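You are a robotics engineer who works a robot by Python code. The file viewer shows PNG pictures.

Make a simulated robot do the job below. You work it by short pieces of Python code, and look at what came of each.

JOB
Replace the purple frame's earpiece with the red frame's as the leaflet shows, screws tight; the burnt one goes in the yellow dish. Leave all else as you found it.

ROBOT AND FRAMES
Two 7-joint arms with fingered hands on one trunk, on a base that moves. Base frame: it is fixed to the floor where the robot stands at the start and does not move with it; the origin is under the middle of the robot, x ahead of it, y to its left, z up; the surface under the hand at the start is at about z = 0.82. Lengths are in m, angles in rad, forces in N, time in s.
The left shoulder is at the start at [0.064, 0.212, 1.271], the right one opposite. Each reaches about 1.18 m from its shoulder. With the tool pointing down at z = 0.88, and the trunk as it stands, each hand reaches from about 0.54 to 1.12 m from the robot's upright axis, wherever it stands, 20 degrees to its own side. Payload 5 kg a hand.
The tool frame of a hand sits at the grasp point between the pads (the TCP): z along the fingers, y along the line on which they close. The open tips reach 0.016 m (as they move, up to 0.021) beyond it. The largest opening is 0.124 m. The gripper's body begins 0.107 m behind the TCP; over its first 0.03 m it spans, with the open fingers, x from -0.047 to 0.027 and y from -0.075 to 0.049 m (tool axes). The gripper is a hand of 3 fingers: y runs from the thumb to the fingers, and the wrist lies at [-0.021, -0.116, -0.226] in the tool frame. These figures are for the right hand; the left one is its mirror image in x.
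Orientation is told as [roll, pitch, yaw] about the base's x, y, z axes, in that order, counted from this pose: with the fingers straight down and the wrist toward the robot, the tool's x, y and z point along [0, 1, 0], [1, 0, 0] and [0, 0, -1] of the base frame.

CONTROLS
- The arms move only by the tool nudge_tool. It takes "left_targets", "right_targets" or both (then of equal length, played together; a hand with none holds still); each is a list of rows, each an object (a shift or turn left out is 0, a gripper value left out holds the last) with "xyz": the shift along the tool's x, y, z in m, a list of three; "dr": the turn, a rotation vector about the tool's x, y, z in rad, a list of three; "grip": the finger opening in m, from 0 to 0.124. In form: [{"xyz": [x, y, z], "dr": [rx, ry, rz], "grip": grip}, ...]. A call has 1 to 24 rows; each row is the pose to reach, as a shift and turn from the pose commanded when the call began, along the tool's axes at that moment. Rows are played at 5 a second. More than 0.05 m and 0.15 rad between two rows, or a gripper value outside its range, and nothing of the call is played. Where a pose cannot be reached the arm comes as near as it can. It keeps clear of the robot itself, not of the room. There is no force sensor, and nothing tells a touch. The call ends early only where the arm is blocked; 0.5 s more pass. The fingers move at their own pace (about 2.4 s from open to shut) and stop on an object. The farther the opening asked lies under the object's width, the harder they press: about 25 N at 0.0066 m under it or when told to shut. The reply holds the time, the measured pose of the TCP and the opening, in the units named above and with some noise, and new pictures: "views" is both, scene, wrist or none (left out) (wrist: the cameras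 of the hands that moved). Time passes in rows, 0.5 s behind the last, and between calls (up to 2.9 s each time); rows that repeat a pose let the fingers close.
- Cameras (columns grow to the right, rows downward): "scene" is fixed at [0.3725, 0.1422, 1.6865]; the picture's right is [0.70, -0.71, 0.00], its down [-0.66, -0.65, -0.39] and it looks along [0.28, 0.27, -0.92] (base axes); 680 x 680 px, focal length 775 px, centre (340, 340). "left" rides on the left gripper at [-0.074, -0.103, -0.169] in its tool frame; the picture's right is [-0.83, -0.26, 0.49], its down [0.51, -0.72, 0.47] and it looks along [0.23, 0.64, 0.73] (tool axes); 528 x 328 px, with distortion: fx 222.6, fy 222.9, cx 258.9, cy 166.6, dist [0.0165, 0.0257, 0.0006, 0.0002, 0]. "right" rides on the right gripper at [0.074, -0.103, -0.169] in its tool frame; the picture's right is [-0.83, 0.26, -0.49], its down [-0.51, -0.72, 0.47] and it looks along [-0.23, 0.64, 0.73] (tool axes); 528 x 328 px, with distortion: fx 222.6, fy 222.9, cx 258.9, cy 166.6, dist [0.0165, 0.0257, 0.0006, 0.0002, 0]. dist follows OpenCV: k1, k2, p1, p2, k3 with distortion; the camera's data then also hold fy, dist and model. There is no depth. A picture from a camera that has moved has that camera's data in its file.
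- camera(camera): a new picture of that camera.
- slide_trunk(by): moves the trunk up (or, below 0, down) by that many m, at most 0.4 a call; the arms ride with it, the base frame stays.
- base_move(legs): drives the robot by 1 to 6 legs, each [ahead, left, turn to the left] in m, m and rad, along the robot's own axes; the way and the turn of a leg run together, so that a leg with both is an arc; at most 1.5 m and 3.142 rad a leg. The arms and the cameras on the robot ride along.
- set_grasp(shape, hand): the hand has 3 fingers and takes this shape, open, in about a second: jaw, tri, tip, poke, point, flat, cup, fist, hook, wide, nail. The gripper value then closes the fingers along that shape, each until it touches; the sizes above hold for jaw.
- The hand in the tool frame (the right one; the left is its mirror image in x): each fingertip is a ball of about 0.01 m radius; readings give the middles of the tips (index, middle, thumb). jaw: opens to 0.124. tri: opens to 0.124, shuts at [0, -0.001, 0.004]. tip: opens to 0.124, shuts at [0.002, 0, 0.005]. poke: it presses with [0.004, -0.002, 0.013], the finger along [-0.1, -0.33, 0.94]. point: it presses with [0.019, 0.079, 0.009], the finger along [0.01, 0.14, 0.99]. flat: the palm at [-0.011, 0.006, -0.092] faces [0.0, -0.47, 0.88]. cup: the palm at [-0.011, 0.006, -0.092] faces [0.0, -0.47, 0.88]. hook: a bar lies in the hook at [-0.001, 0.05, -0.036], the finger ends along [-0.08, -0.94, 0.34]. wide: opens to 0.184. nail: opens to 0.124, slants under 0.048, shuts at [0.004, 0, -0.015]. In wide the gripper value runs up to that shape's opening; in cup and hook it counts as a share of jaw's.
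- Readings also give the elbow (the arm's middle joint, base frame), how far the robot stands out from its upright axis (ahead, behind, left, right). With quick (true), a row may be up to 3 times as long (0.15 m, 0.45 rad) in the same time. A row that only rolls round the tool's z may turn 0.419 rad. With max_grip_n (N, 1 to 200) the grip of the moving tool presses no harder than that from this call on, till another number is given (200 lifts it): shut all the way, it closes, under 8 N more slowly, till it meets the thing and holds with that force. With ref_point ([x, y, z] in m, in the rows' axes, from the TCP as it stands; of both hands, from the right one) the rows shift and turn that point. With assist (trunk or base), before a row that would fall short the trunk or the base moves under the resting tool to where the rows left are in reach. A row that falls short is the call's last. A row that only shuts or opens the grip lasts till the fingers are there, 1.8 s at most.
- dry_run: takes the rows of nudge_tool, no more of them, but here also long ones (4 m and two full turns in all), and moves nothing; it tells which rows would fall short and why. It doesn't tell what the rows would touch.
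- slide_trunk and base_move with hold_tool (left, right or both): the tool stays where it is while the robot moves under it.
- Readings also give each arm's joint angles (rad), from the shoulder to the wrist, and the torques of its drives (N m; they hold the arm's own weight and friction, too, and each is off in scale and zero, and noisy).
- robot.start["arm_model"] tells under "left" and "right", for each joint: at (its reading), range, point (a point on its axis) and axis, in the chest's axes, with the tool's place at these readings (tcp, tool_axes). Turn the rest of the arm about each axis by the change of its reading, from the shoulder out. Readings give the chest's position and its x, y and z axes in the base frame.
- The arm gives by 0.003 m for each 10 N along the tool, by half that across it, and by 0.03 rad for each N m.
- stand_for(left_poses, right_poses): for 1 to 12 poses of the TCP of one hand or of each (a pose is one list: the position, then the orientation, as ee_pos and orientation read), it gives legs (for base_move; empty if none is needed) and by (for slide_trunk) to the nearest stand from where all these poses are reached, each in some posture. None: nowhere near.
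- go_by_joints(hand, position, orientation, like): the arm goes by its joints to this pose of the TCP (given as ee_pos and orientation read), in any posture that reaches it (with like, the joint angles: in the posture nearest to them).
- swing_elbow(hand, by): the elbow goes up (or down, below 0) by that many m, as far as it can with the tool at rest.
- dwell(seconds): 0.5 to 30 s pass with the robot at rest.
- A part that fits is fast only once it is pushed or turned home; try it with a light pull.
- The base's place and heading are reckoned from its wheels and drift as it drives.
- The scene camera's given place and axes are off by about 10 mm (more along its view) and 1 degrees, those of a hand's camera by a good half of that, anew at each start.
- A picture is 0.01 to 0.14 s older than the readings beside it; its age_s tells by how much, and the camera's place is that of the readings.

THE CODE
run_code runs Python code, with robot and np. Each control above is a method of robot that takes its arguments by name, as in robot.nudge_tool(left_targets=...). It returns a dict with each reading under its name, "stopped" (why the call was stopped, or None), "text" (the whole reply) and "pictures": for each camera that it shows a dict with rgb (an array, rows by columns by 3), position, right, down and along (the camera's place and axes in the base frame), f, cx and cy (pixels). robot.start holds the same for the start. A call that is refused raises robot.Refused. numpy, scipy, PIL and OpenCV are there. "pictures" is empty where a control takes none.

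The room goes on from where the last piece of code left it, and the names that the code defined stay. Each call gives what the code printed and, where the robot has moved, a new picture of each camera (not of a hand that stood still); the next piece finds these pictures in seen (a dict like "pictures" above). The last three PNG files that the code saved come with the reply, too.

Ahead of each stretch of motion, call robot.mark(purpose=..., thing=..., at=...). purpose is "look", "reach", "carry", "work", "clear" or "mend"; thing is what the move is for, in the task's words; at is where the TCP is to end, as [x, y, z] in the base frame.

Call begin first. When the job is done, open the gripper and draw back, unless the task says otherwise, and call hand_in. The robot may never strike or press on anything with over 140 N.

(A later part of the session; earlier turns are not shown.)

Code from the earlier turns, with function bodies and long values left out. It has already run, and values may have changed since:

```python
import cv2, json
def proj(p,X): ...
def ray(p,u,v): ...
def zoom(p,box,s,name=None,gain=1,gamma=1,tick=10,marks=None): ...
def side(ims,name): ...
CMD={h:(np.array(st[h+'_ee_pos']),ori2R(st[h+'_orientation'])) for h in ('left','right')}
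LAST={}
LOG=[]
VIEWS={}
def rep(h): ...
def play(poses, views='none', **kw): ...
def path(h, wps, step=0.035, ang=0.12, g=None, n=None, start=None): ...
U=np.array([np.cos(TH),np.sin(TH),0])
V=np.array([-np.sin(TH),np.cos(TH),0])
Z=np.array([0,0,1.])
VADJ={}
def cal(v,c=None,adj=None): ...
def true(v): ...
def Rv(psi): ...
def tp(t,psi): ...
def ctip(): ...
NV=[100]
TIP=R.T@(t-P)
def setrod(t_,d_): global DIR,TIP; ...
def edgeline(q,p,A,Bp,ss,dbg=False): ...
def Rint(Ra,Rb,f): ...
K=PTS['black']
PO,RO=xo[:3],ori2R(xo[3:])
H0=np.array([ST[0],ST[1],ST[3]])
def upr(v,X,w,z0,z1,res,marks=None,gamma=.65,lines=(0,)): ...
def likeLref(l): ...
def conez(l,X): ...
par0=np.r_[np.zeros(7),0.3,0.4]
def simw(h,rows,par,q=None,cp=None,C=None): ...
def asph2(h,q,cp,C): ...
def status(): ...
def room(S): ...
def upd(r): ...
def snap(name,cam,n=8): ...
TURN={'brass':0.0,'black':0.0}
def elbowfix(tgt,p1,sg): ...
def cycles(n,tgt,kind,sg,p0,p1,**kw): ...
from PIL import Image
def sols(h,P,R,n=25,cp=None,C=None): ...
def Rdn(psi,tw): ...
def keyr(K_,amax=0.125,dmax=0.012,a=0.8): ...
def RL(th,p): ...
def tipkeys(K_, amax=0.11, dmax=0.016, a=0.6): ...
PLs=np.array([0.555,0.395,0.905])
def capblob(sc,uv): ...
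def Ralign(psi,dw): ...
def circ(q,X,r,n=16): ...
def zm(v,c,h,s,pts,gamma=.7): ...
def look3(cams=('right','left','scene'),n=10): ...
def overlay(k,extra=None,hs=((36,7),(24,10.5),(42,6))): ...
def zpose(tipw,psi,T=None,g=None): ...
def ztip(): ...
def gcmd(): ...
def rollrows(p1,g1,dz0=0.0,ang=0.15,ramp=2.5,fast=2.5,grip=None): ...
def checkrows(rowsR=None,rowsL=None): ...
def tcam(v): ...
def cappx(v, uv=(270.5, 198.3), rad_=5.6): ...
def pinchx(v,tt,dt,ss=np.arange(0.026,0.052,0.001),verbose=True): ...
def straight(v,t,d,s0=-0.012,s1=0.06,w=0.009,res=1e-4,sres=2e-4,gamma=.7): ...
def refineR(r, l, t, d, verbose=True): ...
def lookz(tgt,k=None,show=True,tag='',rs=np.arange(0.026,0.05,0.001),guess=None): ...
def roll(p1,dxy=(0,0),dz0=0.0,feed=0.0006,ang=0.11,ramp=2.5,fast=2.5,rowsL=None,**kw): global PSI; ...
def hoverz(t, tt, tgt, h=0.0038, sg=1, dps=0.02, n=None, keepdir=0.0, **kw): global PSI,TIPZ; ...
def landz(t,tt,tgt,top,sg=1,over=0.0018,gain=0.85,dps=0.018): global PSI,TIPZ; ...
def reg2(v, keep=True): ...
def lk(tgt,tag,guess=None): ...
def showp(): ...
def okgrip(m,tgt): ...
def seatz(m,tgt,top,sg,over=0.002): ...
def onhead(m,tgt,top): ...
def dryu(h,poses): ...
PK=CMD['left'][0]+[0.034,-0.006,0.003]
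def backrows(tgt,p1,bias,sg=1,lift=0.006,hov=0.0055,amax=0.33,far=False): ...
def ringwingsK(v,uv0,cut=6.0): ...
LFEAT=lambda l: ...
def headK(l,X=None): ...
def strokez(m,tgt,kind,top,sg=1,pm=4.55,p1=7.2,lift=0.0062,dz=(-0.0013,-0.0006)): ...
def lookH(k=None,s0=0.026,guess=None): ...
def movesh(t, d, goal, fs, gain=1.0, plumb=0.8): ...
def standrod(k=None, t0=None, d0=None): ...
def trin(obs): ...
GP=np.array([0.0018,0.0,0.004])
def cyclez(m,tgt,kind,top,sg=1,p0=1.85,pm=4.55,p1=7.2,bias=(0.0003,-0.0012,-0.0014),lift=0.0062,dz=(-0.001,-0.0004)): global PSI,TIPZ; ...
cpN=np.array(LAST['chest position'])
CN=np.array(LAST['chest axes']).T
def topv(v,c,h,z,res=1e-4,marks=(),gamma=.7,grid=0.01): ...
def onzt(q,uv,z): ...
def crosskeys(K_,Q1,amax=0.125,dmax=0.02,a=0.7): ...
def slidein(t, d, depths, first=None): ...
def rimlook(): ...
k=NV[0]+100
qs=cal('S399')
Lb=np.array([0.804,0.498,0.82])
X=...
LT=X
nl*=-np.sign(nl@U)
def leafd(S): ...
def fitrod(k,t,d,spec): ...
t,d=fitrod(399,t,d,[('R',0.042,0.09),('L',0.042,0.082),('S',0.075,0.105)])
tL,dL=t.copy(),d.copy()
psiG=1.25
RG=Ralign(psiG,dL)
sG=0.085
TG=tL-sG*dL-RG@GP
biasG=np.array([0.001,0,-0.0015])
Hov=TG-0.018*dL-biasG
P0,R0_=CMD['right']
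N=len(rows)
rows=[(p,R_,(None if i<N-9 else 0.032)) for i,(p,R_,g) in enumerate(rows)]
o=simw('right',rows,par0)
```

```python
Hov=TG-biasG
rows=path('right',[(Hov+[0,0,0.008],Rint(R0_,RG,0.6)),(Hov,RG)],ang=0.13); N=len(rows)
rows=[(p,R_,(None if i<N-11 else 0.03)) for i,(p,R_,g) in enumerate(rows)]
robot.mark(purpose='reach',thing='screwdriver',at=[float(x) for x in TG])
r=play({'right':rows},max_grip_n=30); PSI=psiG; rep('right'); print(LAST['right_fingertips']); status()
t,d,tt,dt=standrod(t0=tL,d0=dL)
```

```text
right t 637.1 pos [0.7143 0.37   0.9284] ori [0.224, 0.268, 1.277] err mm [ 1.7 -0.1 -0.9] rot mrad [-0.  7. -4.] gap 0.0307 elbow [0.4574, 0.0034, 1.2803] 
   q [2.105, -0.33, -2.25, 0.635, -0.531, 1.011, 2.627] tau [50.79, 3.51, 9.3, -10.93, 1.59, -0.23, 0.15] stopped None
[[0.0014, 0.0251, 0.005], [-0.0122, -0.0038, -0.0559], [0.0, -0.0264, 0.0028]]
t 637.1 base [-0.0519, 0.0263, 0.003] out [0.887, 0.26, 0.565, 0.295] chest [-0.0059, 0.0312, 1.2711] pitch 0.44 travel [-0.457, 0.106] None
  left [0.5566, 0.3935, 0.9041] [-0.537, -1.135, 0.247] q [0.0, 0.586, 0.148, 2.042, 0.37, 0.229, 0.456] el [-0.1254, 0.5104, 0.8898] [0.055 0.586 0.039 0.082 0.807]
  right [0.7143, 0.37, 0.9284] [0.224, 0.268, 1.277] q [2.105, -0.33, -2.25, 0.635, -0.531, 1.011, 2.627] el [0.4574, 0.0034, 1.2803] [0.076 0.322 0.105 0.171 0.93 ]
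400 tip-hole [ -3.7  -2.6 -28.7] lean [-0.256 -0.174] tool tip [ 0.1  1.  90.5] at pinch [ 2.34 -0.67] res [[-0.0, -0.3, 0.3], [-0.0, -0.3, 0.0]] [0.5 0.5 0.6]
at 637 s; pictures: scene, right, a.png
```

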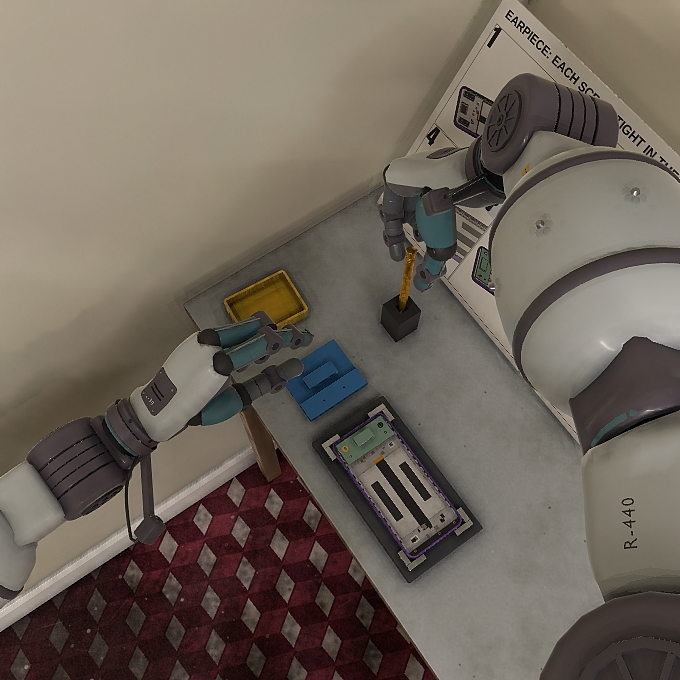

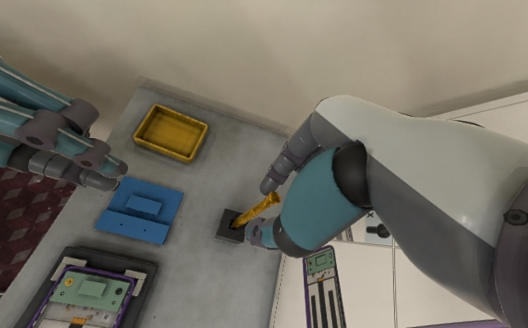

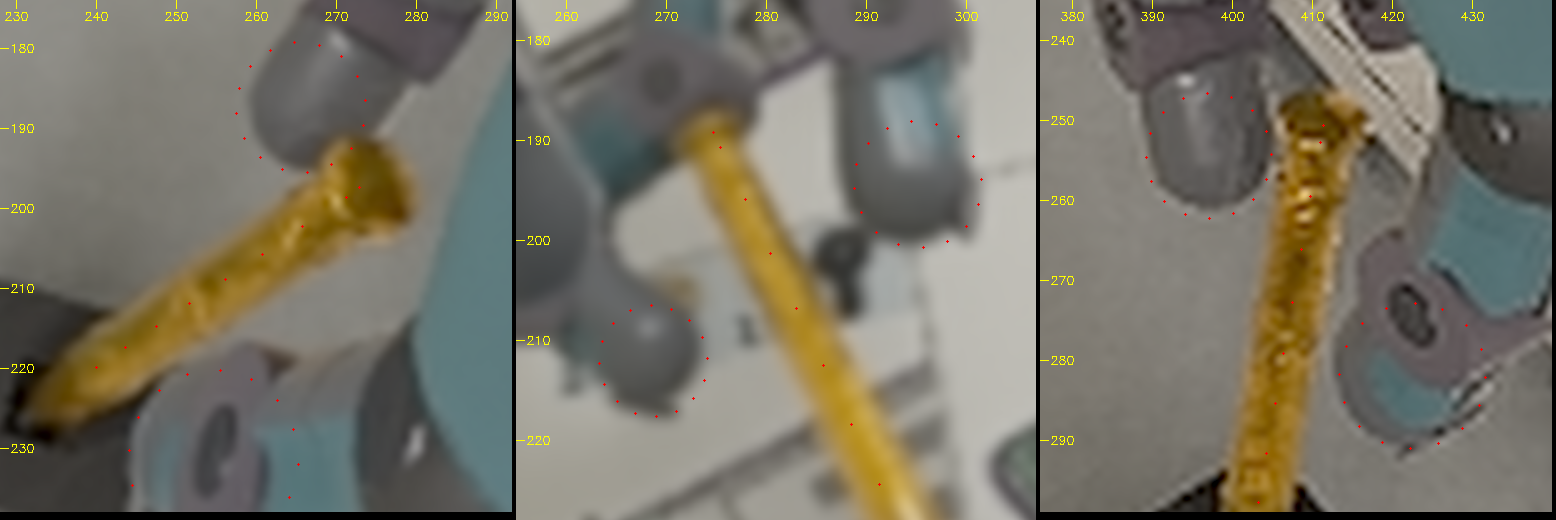

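```python
P0,R0_=CMD['right']; s_=R0_@np.array([0.0008,-0.0013,0.002])
r=play({'right':[(P0+s_*0.6,R0_,0.017),(P0+s_,R0_,0.017)]}); rep('right'); print(LAST['right_fingertips'])
t,d,tt,dt=standrod(t0=tL,d0=dL)
for i,l in enumerate(LOG):
    if 'right_ee_pos' in l and (377<l['t']<392 or 540<l['t']<566): print(i,l['t'],l['right_ee_pos'],l['right_finger_gap'],l.get('right_fingertips')[0],l.get('right_fingertips')[2])
```

```text
right t 638.0 pos [0.7115 0.3682 0.9272] ori [0.224, 0.266, 1.279] err mm [ 0.6 -0.6 -0.7] rot mrad [ 2.  6. -2.] gap 0.0194 elbow [0.4578, -0.003, 1.2838] 
   q [2.093, -0.314, -2.21, 0.651, -0.583, 1.007, 2.642] tau [50.35, 3.11, 9.36, -9.16, 1.08, -0.16, 0.24] stopped None
[[0.0022, 0.0187, 0.0052], [-0.0119, -0.0038, -0.0578], [-0.0004, -0.0189, 0.0036]]
401 tip-hole [ -3.   -2.6 -28.9] lean [-0.234 -0.172] tool tip [-1.4  3.5 86.6] at pinch [2.4  1.29] res [[-0.0, -0.1, 0.1], [0.0, 0.9, -0.0]] [-0.5 -0.2 -1.3]
173 378.0 [0.6957, 0.3595, 0.9332] 0.0175 [0.0025, 0.0164, 0.0043] [-0.0004, -0.0178, 0.003]
174 379.3 [0.6961, 0.3591, 0.9338] 0.0069 [0.0038, 0.0128, 0.0051] [0.0005, -0.0131, 0.0033]
175 383.5 [0.5357, 0.2909, 0.9496] 0.0055 [0.0038, 0.0128, 0.0051] [0.0009, -0.0124, 0.0042]
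176 384.6 [0.5366, 0.2949, 0.946] 0.0055 [0.0038, 0.0128, 0.0051] [0.0009, -0.0124, 0.0042]
177 385.5 [0.5348, 0.2948, 0.9429] 0.0062 [0.0038, 0.0128, 0.0051] [-0.0008, -0.0122, 0.0042]
178 389.9 [0.5337, 0.2914, 0.9409] 0.0081 [0.0033, 0.0115, 0.0045] [0.001, -0.0118, 0.0026]
179 391.1 [0.5323, 0.287, 0.9433] 0.0081 [0.0033, 0.0115, 0.0045] [0.001, -0.0118, 0.0026]
229 540.1 [0.5835, 0.2843, 0.9351] 0.0013 [0.003, 0.0098, 0.0049] [0.002, -0.0087, 0.0026]
230 540.9 [0.5823, 0.2848, 0.9317] 0.0006 [0.0026, 0.0077, 0.0048] [0.001, -0.0104, 0.0028]
231 544.0 [0.6981, 0.3571, 0.9688] 0.0007 [0.0026, 0.0077, 0.0048] [-0.0002, -0.0103, 0.0025]
232 545.5 [0.6984, 0.3556, 0.9372] 0.0007 [0.0026, 0.0077, 0.0048] [-0.0002, -0.0103, 0.0025]
233 546.8 [0.6961, 0.3577, 0.9302] 0.0007 [0.0026, 0.0077, 0.0048] [-0.0006, -0.0088, 0.0031]
234 549.2 [0.6944, 0.3586, 0.9304] 0.0194 [0.0018, 0.0201, 0.0056] [-0.0002, -0.0207, 0.0039]
235 550.6 [0.6865, 0.3523, 0.9387] 0.0194 [0.0018, 0.0201, 0.0056] [-0.0002, -0.0207, 0.0039]
236 552.1 [0.6862, 0.3527, 0.9391] 0.0075 [0.0031, 0.0125, 0.0049] [-0.0001, -0.0109, 0.0025]
237 555.7 [0.5834, 0.282, 0.9478] 0.0082 [0.0031, 0.0125, 0.0049] [-0.0001, -0.0109, 0.0025]
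238 556.6 [0.5837, 0.2844, 0.9433] 0.0082 [0.0031, 0.0125, 0.0049] [-0.0001, -0.0109, 0.0025]
239 557.6 [0.5827, 0.2849, 0.9405] 0.0081 [0.0044, 0.0128, 0.0044] [0.0009, -0.0115, 0.0032]
240 562.7 [0.5786, 0.2835, 0.9402] 0.0071 [0.0026, 0.0127, 0.0049] [0.0009, -0.0115, 0.0032]
at 638 s; pictures: scene, right, a.png
```

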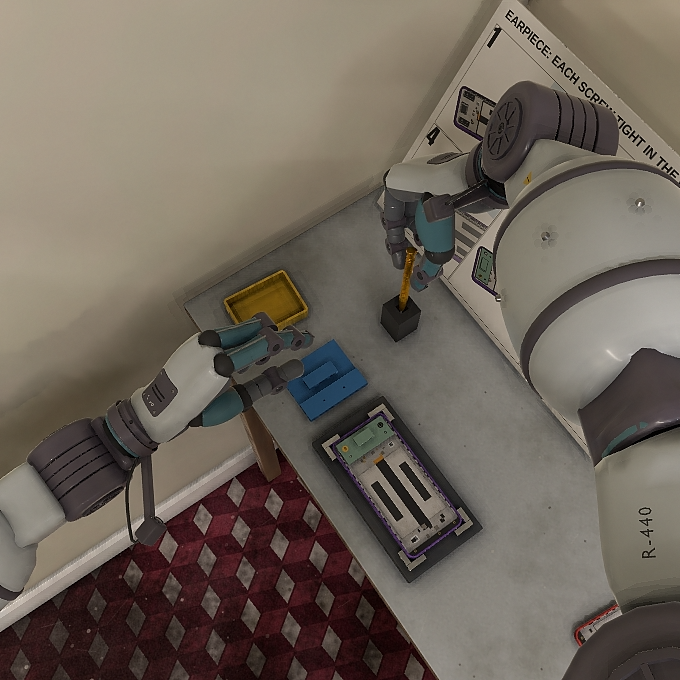

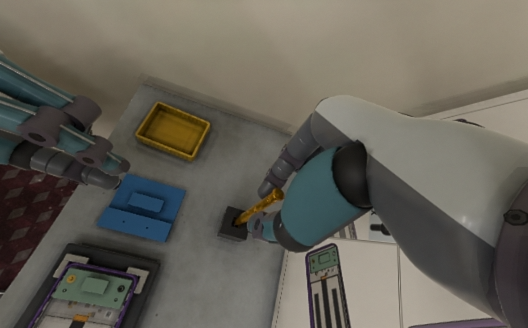

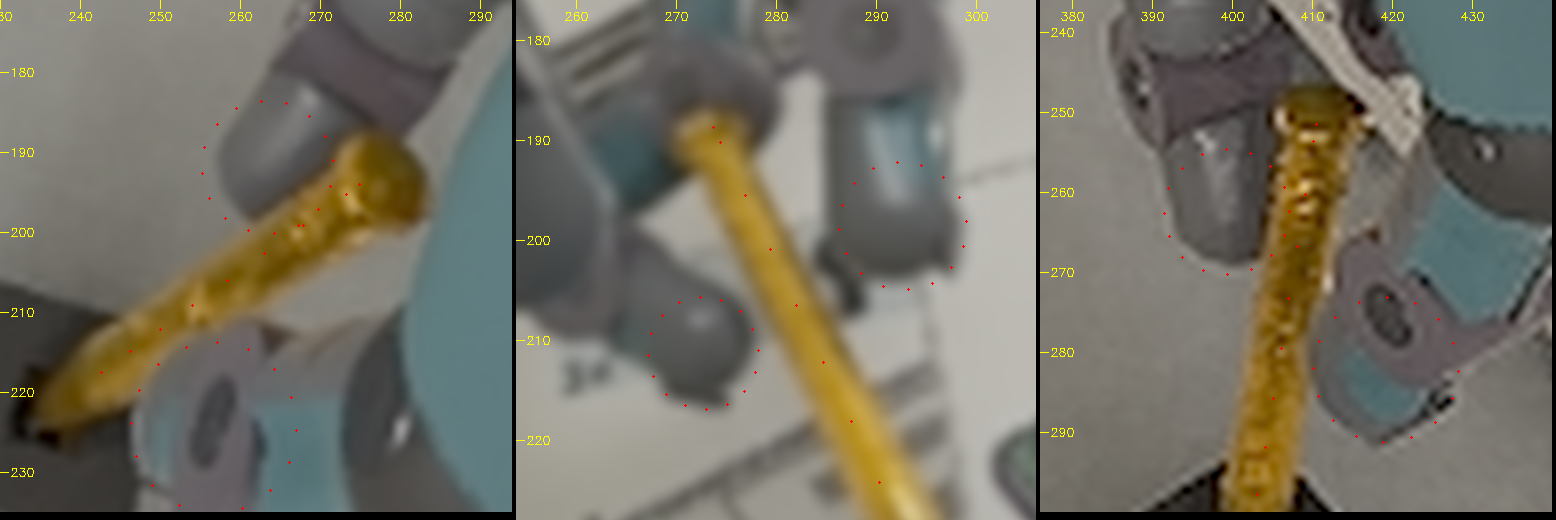

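```python
def pinchx(v,tt0,dt0,ys=(0.0,0.001),ss=np.arange(0.04,0.10,0.001)):
    q=tcam(v); n,c=edgeline(q,VIEWS[v],tt0,tt0-dt0,ss); return [round(float((c-n[1]*y-n[2]*0.004)/n[0]*1e3),2) for y in ys]
P,R=true('R401'); print('401',pinchx('R401',R.T@(tL-P),R.T@dL,ss=np.arange(0.066,0.10,0.001)))
P,R=true('R400'); print('400',pinchx('R400',R.T@(tL-P),R.T@dL,ys=(-0.001,0),ss=np.arange(0.05,0.10,0.001)))
ks=[k for k in range(240,388) if 'R%d'%k in VIEWS and 376<VIEWS['R%d'%k].get('log',{}).get('t',0)<390 or 'R%d'%k in VIEWS and 548<VIEWS['R%d'%k].get('log',{}).get('t',0)<557]; print([(k,VIEWS['R%d'%k]['log']['t']) for k in ks])
ims=[]
for k in ks+[401]:
    im=zoom(VIEWS['R%d'%k],(240,175,290,230),5,gamma=.7,tick=10,marks=proj(tcam('R%d'%k),GP)); cv2.putText(im,str(k),(100,270),0,.6,(255,0,0),2); ims.append(im)
ims+=[ims[0]*0]*(-len(ims)%6); Image.fromarray(np.vstack([np.hstack(ims[i:i+6]) for i in range(0,len(ims),6)])).save('a.png')
```

```text
401 [2.72, 2.03]
400 [2.02, 1.36]
[(309, 376.8), (310, 378.0), (311, 379.3), (312, 383.5), (313, 384.6), (314, 385.5), (315, 389.9), (372, 549.2), (373, 550.6), (374, 552.1), (375, 555.7), (376, 556.6)]
at 638 s; pictures: a.png
```

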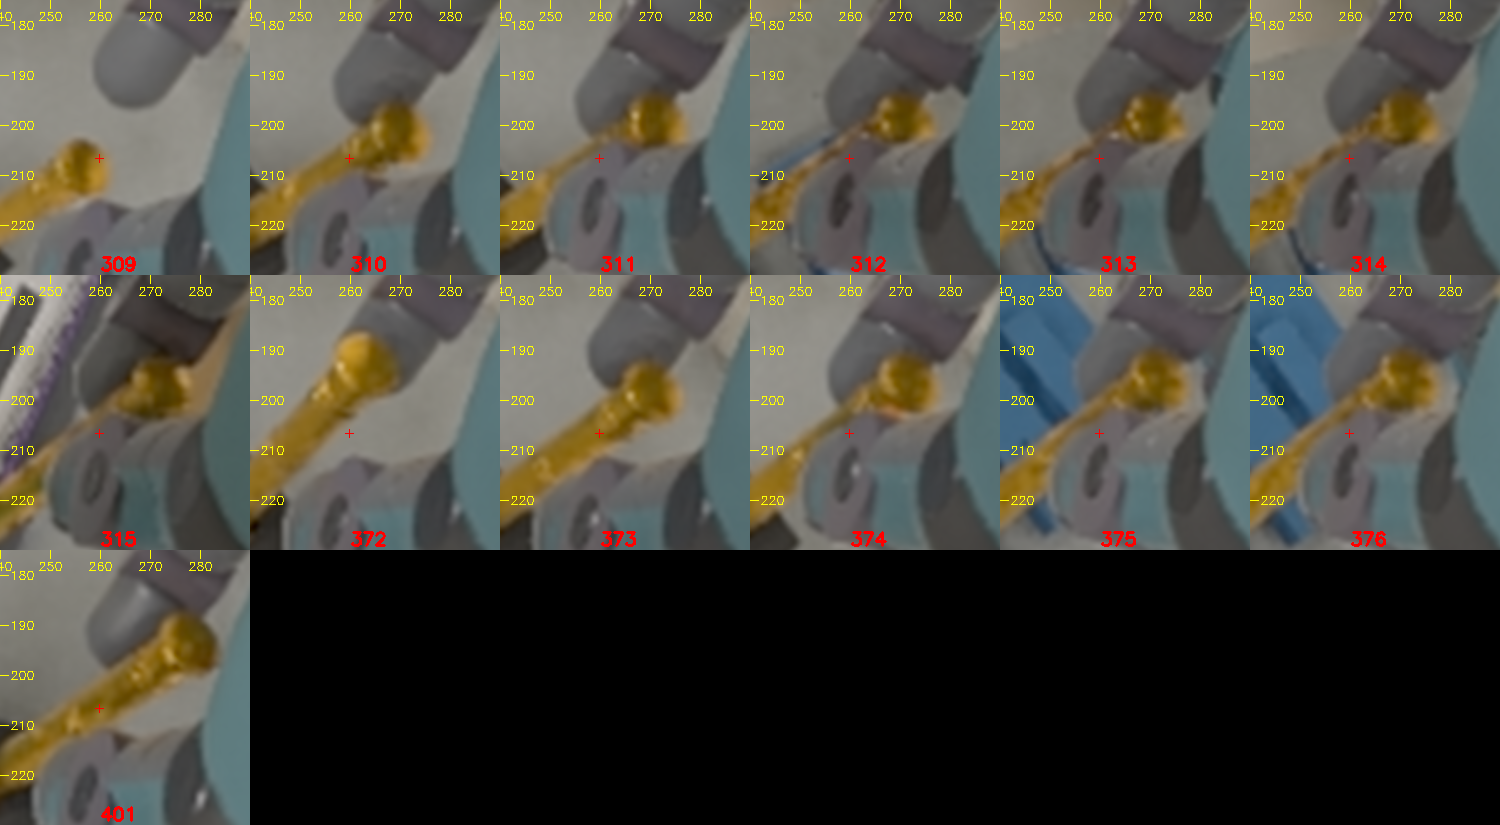

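```python
P0,R0_=CMD['right']; s_=R0_@np.array([0.0005,0,0])
r=play({'right':[(P0+s_,R0_,None),(P0+s_,R0_,0.0),(P0+s_,R0_,0.0)]},max_grip_n=5); rep('right'); print(LAST['right_fingertips'])
def capview(n=6):
    ks=[k for k in range(NV[0]+100-n+1,NV[0]+101) if 'R%d'%k in VIEWS]; ims=[]
    for k in ks:
        im=zoom(VIEWS['R%d'%k],(240,175,290,230),5,gamma=.7,tick=10,marks=proj(tcam('R%d'%k),GP)); cv2.putText(im,str(k),(100,270),0,.6,(255,0,0),2); ims.append(im)
    side(ims,'b.png')
t,d,tt,dt=standrod(t0=tL,d0=dL); capview(3)
```

```text
right t 640.1 pos [0.7114 0.3684 0.9274] ori [0.221, 0.266, 1.279] err mm [ 1.  -0.6 -0.6] rot mrad [ 1.  3. -1.] gap 0.0108 elbow [0.4609, -0.0078, 1.2797] 
   q [2.087, -0.307, -2.178, 0.656, -0.623, 1.014, 2.655] tau [49.58, 3.53, 10.27, -9.15, 0.73, -0.16, 0.27] stopped None
[[0.0032, 0.0134, 0.0045], [-0.0131, -0.0041, -0.0678], [0.0005, -0.012, 0.0032]]
402 tip-hole [  2.2  -3.2 -29.8] lean [-0.137 -0.186] tool tip [-6.9  4.2 87.3] at pinch [5.09 0.31] res [[0.0, 0.1, -0.1], [-0.0, -0.3, 0.0]] [ 0.1  0.4 -0.4]
at 640 s; pictures: scene, right, a.png, b.png
```

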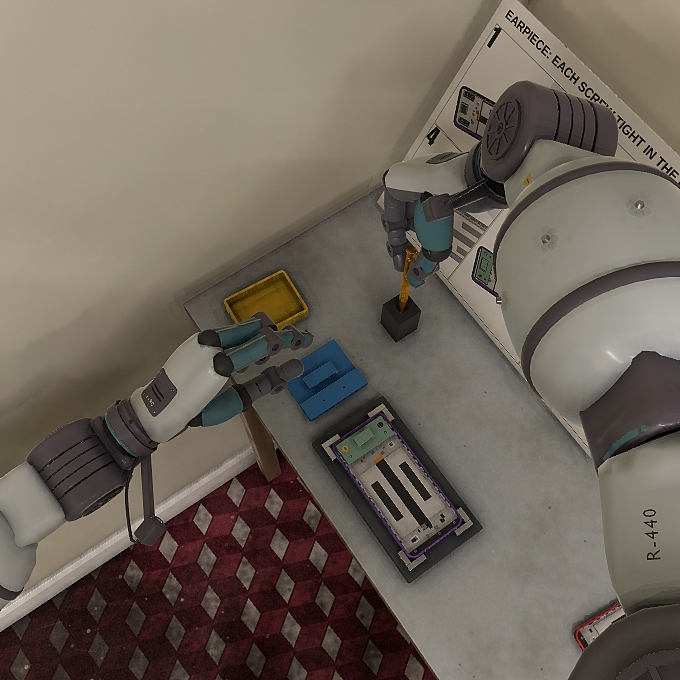

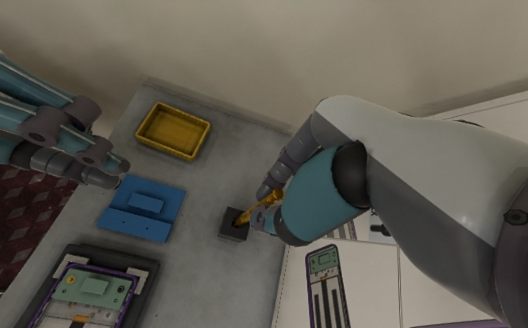

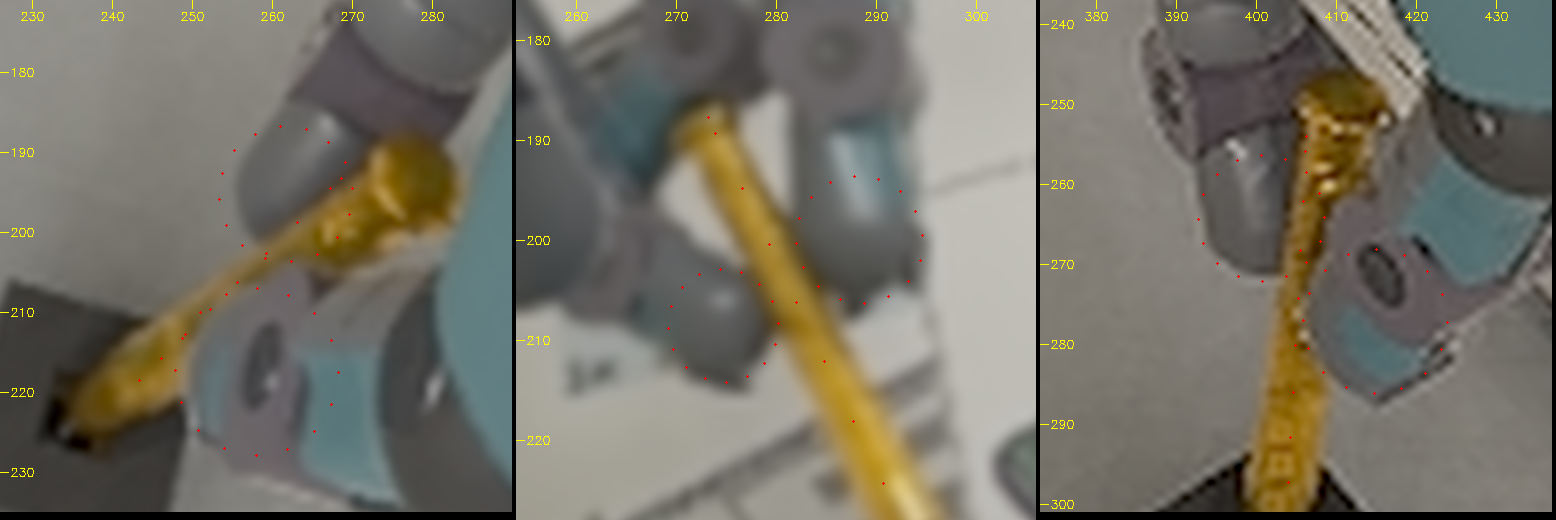

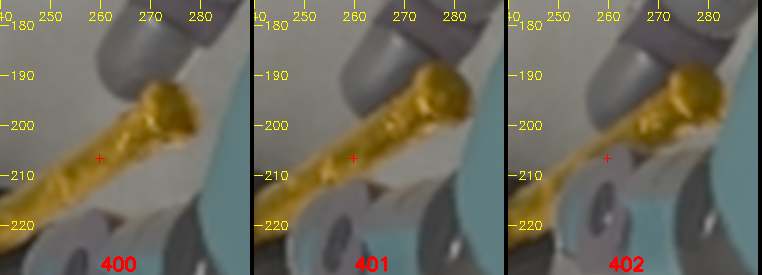

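```python
P,R=true('R402'); tt=R.T@(tL-P); print(np.round(tt*1e3,1),np.round(R.T@dL,3))
tt=np.array([0.0012,0.0012,tt[2]]); dn=tt-GP; setrod(tt,dn); TIPZ=TIP.copy()
P0,R0_=CMD['right']; c0=ctip(); up=-dL; biasK=np.array([0.0003,-0.0012,-0.0024]); goal=K+[0,0,0.0075]-biasK
Rk=Rv(1.85); keys=[(c0+up*0.020,0.0),(c0+up*0.040,0.04),(c0+up*0.044+[-0.035,-0.025,0.002],0.45),(goal+[0.012,0.008,0.016],0.9),(goal,1.0)]
wps=[(p-Rint(R0_,Rk,f)@TIP,Rint(R0_,Rk,f)) for p,f in keys]
rowsR=path('right',wps,step=0.016,ang=0.1); N=len(rowsR); print(N); print(np.round([x[0]+x[1]@TIP-H0 for x in rowsR],3))
rl=path('left',[(PK,RO)],n=7); rowsL=[(PLs,RO,None)]*(N-7)+rl; checkrows(rowsR,rowsL)
```

```text
[ 0.7  1.6 87.8] [-0.004  0.001  1.   ]
17
[[-0.005 -0.002 -0.019]
 [-0.002  0.    -0.01 ]
 [ 0.001  0.003  0.002]
 [ 0.004  0.004  0.011]
 [-0.     0.001  0.014]
 [-0.011 -0.007  0.016]
 [-0.023 -0.016  0.016]
 [-0.034 -0.023  0.016]
 [-0.045 -0.03   0.015]
 [-0.057 -0.037  0.012]
 [-0.068 -0.044  0.009]
 [-0.079 -0.051  0.006]
 [-0.088 -0.057  0.002]
 [-0.096 -0.062 -0.003]
 [-0.103 -0.066 -0.007]
 [-0.108 -0.069 -0.014]
 [-0.112 -0.072 -0.021]]
hands 0.030 room R [0.069 0.321 0.108] L [0.047 0.586 0.033] err 0.000 0.000 end R [ 2.18  0.11 -2.02  1.48 -0.82  0.68  2.25  1.33] L [0.25 0.59 0.02 1.88 0.36 0.18 0.45 0.87]
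at 640 s; pictures: none, as the robot has not moved
```

```python
robot.mark(purpose='carry',thing='screwdriver',at=[float(x) for x in rowsR[-1][0]])
rr=[(P0+up*0.002,R0_,0.0)]+rowsR; rl_=[(PLs,RO,None)]+rowsL
r=play({'right':rr,'left':rl_},max_grip_n=11); PSI=1.85; rep('right'); rep('left'); print(LAST['right_fingertips'])
k=look3(('right','left'),10); l='L%d'%k; print(LFEAT('L375'),proj(cal('L375'),K),LFEAT(l),np.round(VIEWS[l]['tcp'][0]-VIEWS['L375']['tcp'][0],4))
side([zoom(VIEWS['L375'],(440,250,528,328),7,gamma=.7),zoom(VIEWS[l],(440,250,528,328),7,gamma=.7,marks=LFEAT(l))],'a.png'); capview(3)
```

```text
right t 644.3 pos [0.5825 0.2841 0.9402] ori [0.015, 0.016, 1.848] err mm [ 0.2 -1.8  0.8] rot mrad [-4.  7. -2.] gap 0.0066 elbow [0.4869, -0.2305, 1.2247] 
   q [1.93, 0.182, -1.677, 1.477, -1.234, 0.932, 2.449] tau [45.36, 0.28, 19.8, -0.33, 1.0, -0.51, 0.24] stopped None
left t 644.3 pos [0.6548 0.3818 0.9044] ori [-0.543, -1.139, 0.251] err mm [ 0.9 -1.3  0.1] rot mrad [ 2.  2. -0.] gap 0.0255 elbow [-0.0251, 0.5068, 0.8675] 
   q [0.258, 0.583, 0.016, 1.88, 0.361, 0.176, 0.452] tau [13.42, 19.13, 10.4, 15.84, 0.17, 1.71, 0.04] stopped None
[[0.0026, 0.0126, 0.0052], [-0.0118, -0.0032, -0.0709], [0.0005, -0.012, 0.0032]]
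[477.397  304.0612] [477.3603 304.0621] [477.1768 302.7839] [-0.      0.0003 -0.    ]
at 644 s; pictures: scene, right, left, a.png, b.png
```

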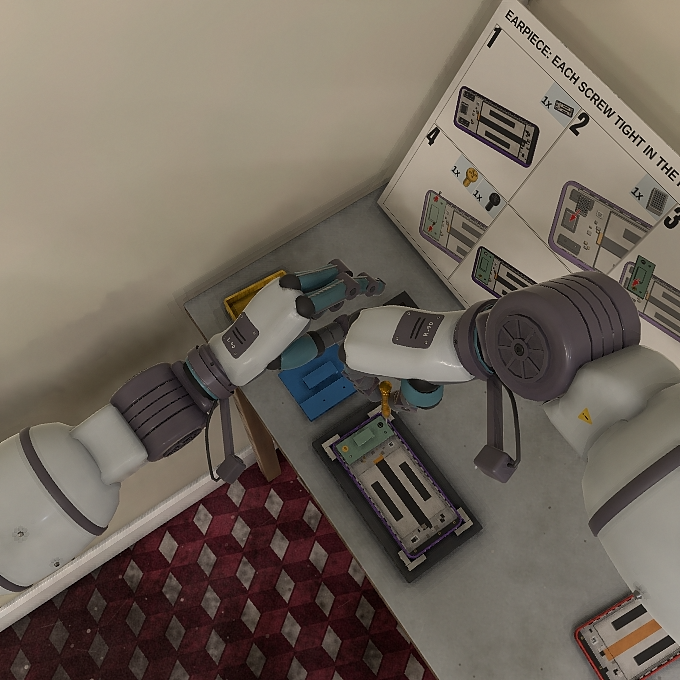

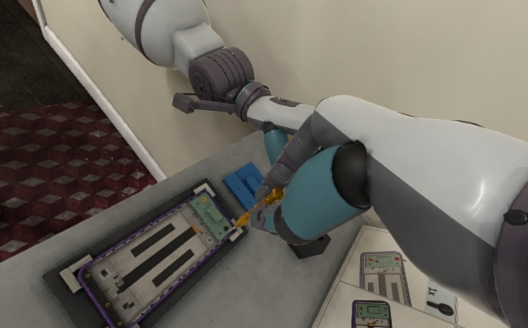

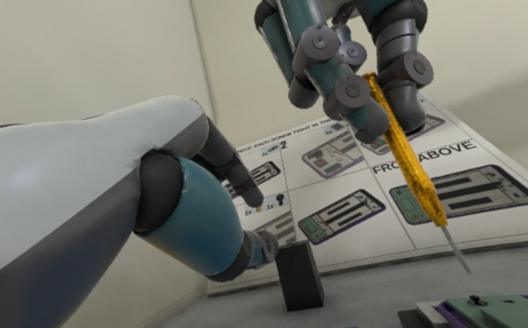

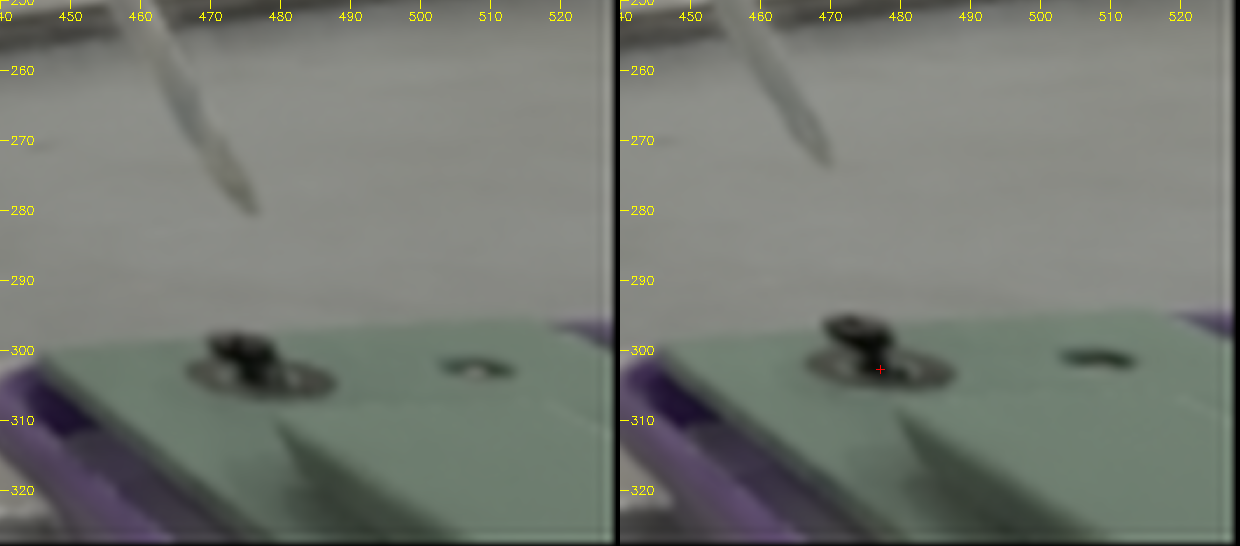

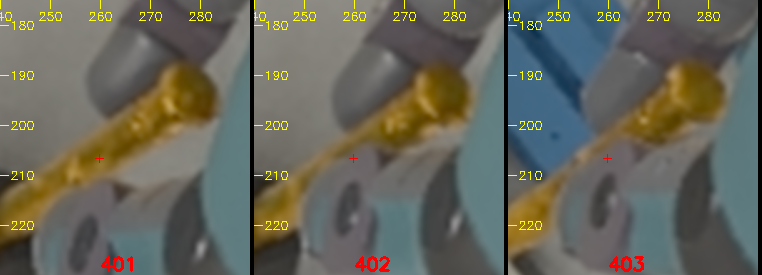

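```python
ims=[]
ls=[k for k in (375,378,380,383,385,386,387,388,389,403) if 'L%d'%k in VIEWS]
for k in ls:
    l='L%d'%k; c=LFEAT(l); im=zoom(VIEWS[l],(c[0]-36,c[1]-16,c[0]+48,c[1]+14),6,gamma=.6,tick=0); cv2.putText(im,'%d t%.0f'%(k,VIEWS[l]['log']['t']),(3,14),0,.5,(255,0,0),1); ims.append(im)
ims+=[ims[0]*0]*(-len(ims)%3); Image.fromarray(np.vstack([np.hstack(ims[i:i+3]) for i in range(0,len(ims),3)])).save('a.png')
m=lk(K,'hover'); headK('L404'); print(TURN)
```

```text
Traceback (most recent call last):
  File "code378", line 5, in <module>
    ims+=[ims[0]*0]*(-len(ims)%3); Image.fromarray(np.vstack([np.hstack(ims[i:i+3]) for i in range(0,len(ims),3)])).save('a.png')
                                                   ~~~~~~~~~^^^^^^^^^^^^^^^^^^^^^^^^^^^^^^^^^^^^^^^^^^^^^^^^^^^^^^
ValueError: all the input array dimensions except for the concatenation axis must match exactly, but along dimension 1, the array at index 0 has size 1512 and the array at index 2 has size 1511
at 644 s; pictures: none, as the robot has not moved
```

```python
def montage(ims,n,name):
    h=min(i.shape[0] for i in ims); w=min(i.shape[1] for i in ims); ims=[np.pad(i[:h,:w],((0,3),(0,3),(0,0))) for i in ims]; ims+=[ims[0]*0]*(-len(ims)%n)
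    Image.fromarray(np.vstack([np.hstack(ims[i:i+n]) for i in range(0,len(ims),n)])).save(name)
montage(ims[:len(ls)],3,'c.png')
m=lk(K,'hover'); headK('L404'); print(TURN); showp()
```

```text
hover  404 t644 psi 1.85 tip [ 3.9 -5.1 10. ] tool [-0.6 -4.  85. ] pinch [1.2 1. ] bias [ 1.  -1.9 -2.8] lean [ 0.031 -0.07 ] el 1.22 q6 0.93
L404 darkest 1.74 top 2.98
{'brass': 16.938, 'black': 31.576}
at 644 s; pictures: c.png, a.png
```

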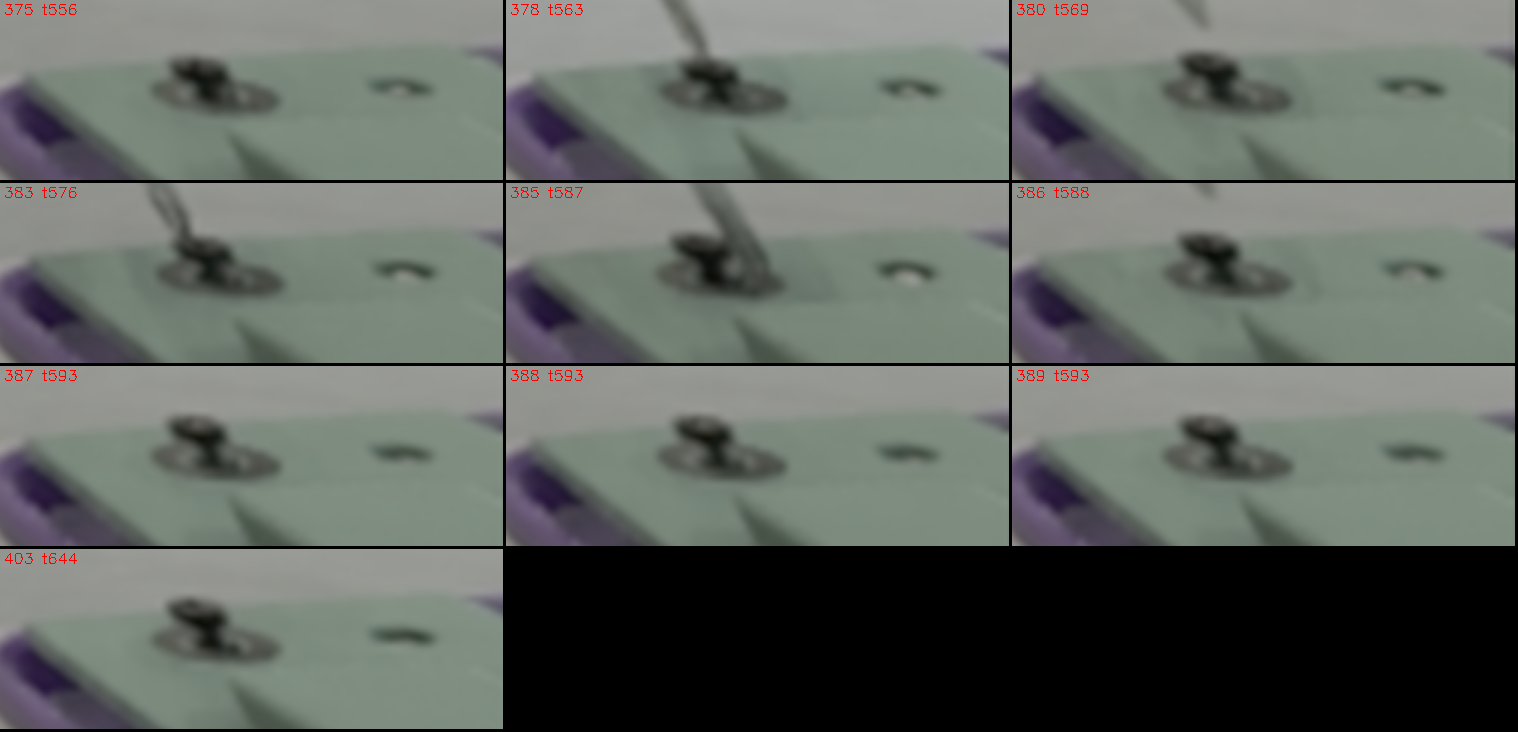

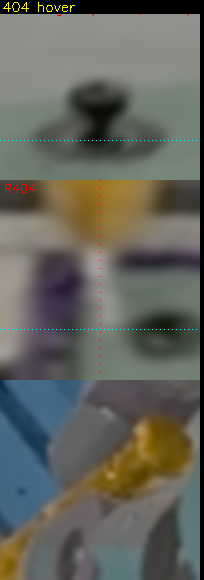

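```python
topK=0.0023
robot.mark(purpose='work',thing='black screw',at=[float(x) for x in tp(K+[0,0,topK],PSI)[0]])
hoverz(m[0],m[2],K,topK+0.002,1,max_grip_n=16); m=lk(K,'hover'); print(LAST['right_fingertips'])
m2=seatz(m,K,topK,1); print(m2 is not None,LAST['right_fingertips']); showp()
```

```text
hover  405 t645 psi 1.91 tip [-1.4  1.4  4.2] tool [ 0.2 -2.7 86.6] pinch [0.6 2. ] bias [ 0.9 -1.4 -1.5] lean [-0.025 -0.013] el 1.20 q6 0.96
[[0.0042, 0.013, 0.0055], [-0.0118, -0.0032, -0.0709], [0.0006, -0.0106, 0.0029]]
hover  406 t646 psi 1.95 tip [ 0.1 -0.2  5. ] tool [ 0.8 -3.8 84.6] pinch [1.2 0.9] bias [ 1.  -0.4 -2.8] lean [-0.008 -0.027] el 1.20 q6 0.99
land   407 t647 psi 2.00 tip [-0.7 -0.8  2.5] tool [ 0.8 -4.3 84.3] pinch [1.  1.4] bias [ 0.1 -0.7 -0.8] lean [-0.006 -0.035] el 1.19 q6 1.02
True [[0.0042, 0.013, 0.0055], [-0.0118, -0.0032, -0.0709], [0.0006, -0.0106, 0.0029]]
at 647 s; pictures: scene, right, a.png
```

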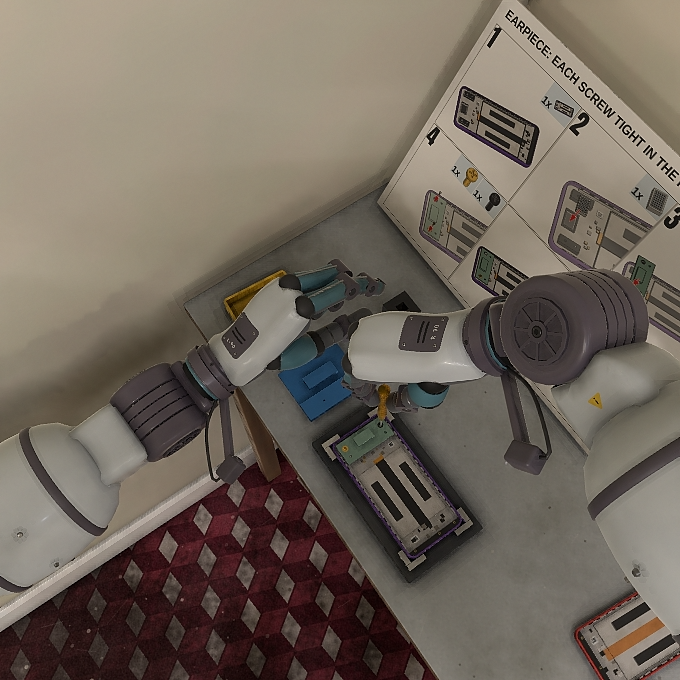

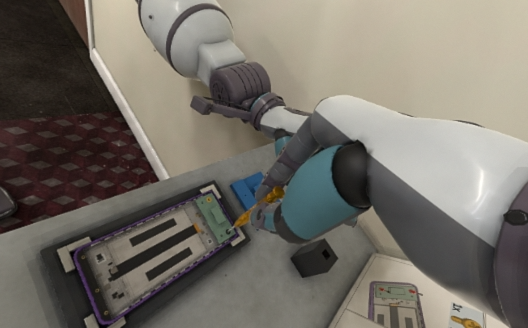

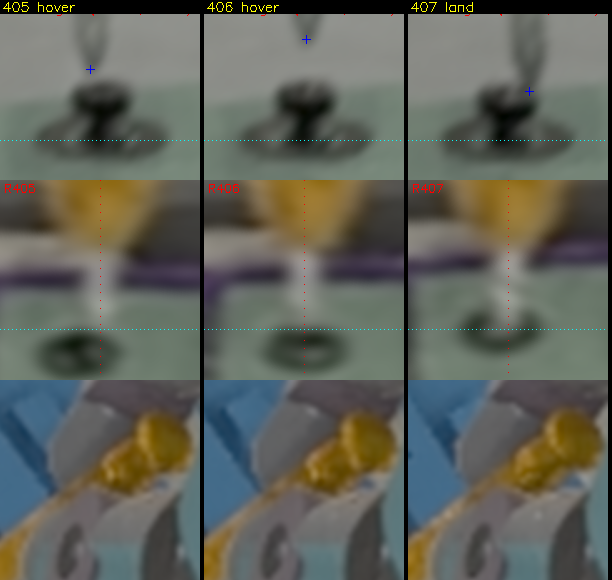

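```python
m=m2; e=(K-m[0])[:2]*0.8; p=PSI
roll(4.55,dxy=e+[-0.001,-0.0005],dz0=-0.001,feed=0.0001,ang=0.12); m=lk(K,'turn',K+[0,0,topK]); print(onhead(m,K,topK-0.0003),LAST['right_fingertips']); headK('L%d'%(NV[0]+100)); print(conez('L407',K),conez('L408',K)); showp(); capview(3)
```

```text
turn   408 t652 psi 4.55 tip [ 0.4 -1.3  2.6] tool [-0.2 -3.7 84.8] pinch [1.8 1.5] bias [ 2.9 -1.8  1.2] lean [-0.008  0.033] el 1.25 q6 2.01
True [[0.0026, 0.0131, 0.0047], [-0.0118, -0.0032, -0.0709], [0.0006, -0.0106, 0.0029]]
L408 darkest 1.62 top 2.60
(np.float64(24.7942189052701), np.float64(0.19894033838268577)) (np.float64(25.166357710957527), np.float64(1.7597434186618104))
at 652 s; pictures: scene, right, a.png, b.png
```

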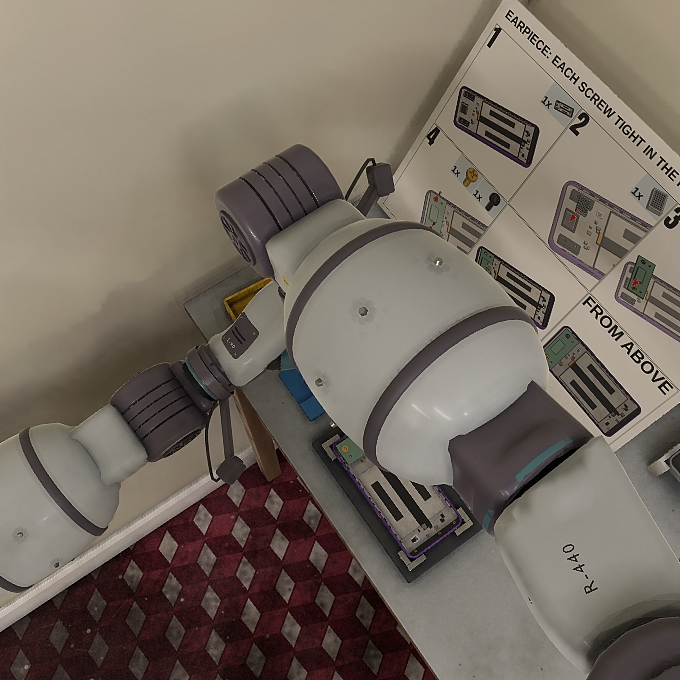

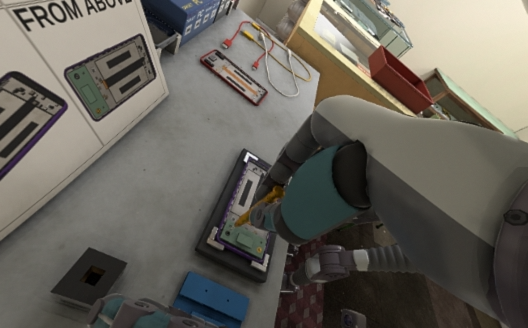

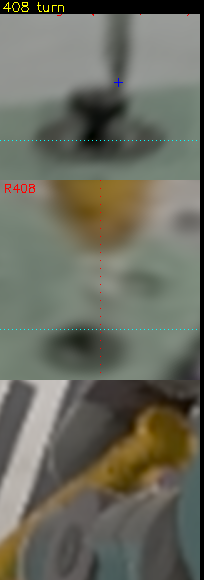

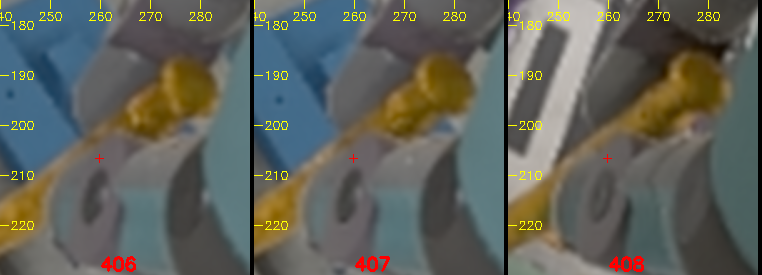

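```python
snap('L408b','left',24); likeLref('L408b')
ims=[upr(l,K,0.005,-0.002,0.006,2.5e-5,None,lines=(-0.0015,0,0.0015)) for l in('L404','L406','L407','L408b')]; montage(ims,4,'a.png')
for l in('L404','L405','L406','L407','L408','L408b'): headK(l)
side([topv('R408',K,0.008,0.8432,3e-5,marks=[K],grid=0),topv('R406',K,0.008,0.8432,3e-5,marks=[K],grid=0)],'b.png')
```

```text
L404 darkest 1.74 top 2.98
L405 darkest 1.74 top 2.96
L406 darkest 1.72 top 3.00
L407 darkest 1.54 top 2.82
L408 darkest 1.62 top 2.60
L408b darkest 1.62 top 2.60
at 652 s; pictures: a.png, b.png
```

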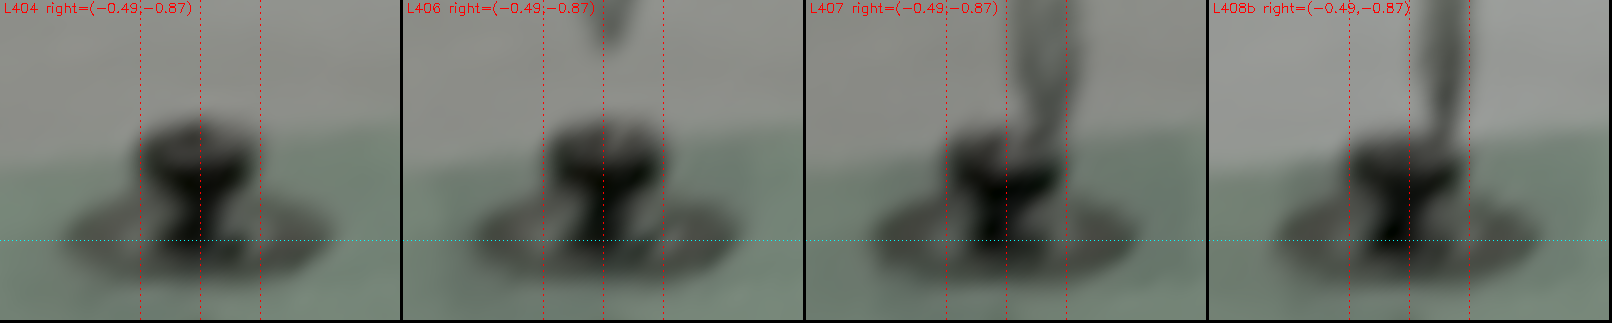

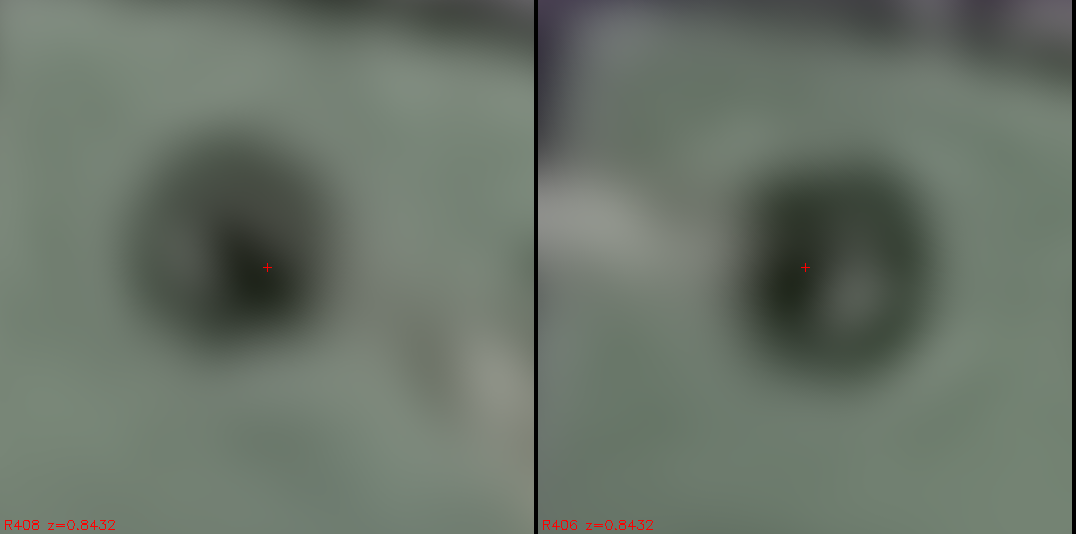

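```python
ks=[376,377,378,379,380,382,383,384,385,386]
for k in ks: headK('L%d'%k)
montage([upr('L%d'%k,K,0.004,-0.002,0.005,2.7e-5,None,lines=(-0.0015,0,0.0015)) for k in ks],5,'a.png')
```

```text
L376 darkest 1.34 top 2.60
L377 darkest 1.24 top 2.46
L378 darkest 1.26 top 2.52
L379 darkest 1.36 top 2.68
L380 darkest 1.66 top 2.90
L382 darkest 1.66 top 2.84
L383 darkest 1.52 top 2.74
L384 darkest 1.74 top 2.94
L385 darkest 1.76 top 3.00
L386 darkest 1.78 top 3.02
at 652 s; pictures: a.png
```

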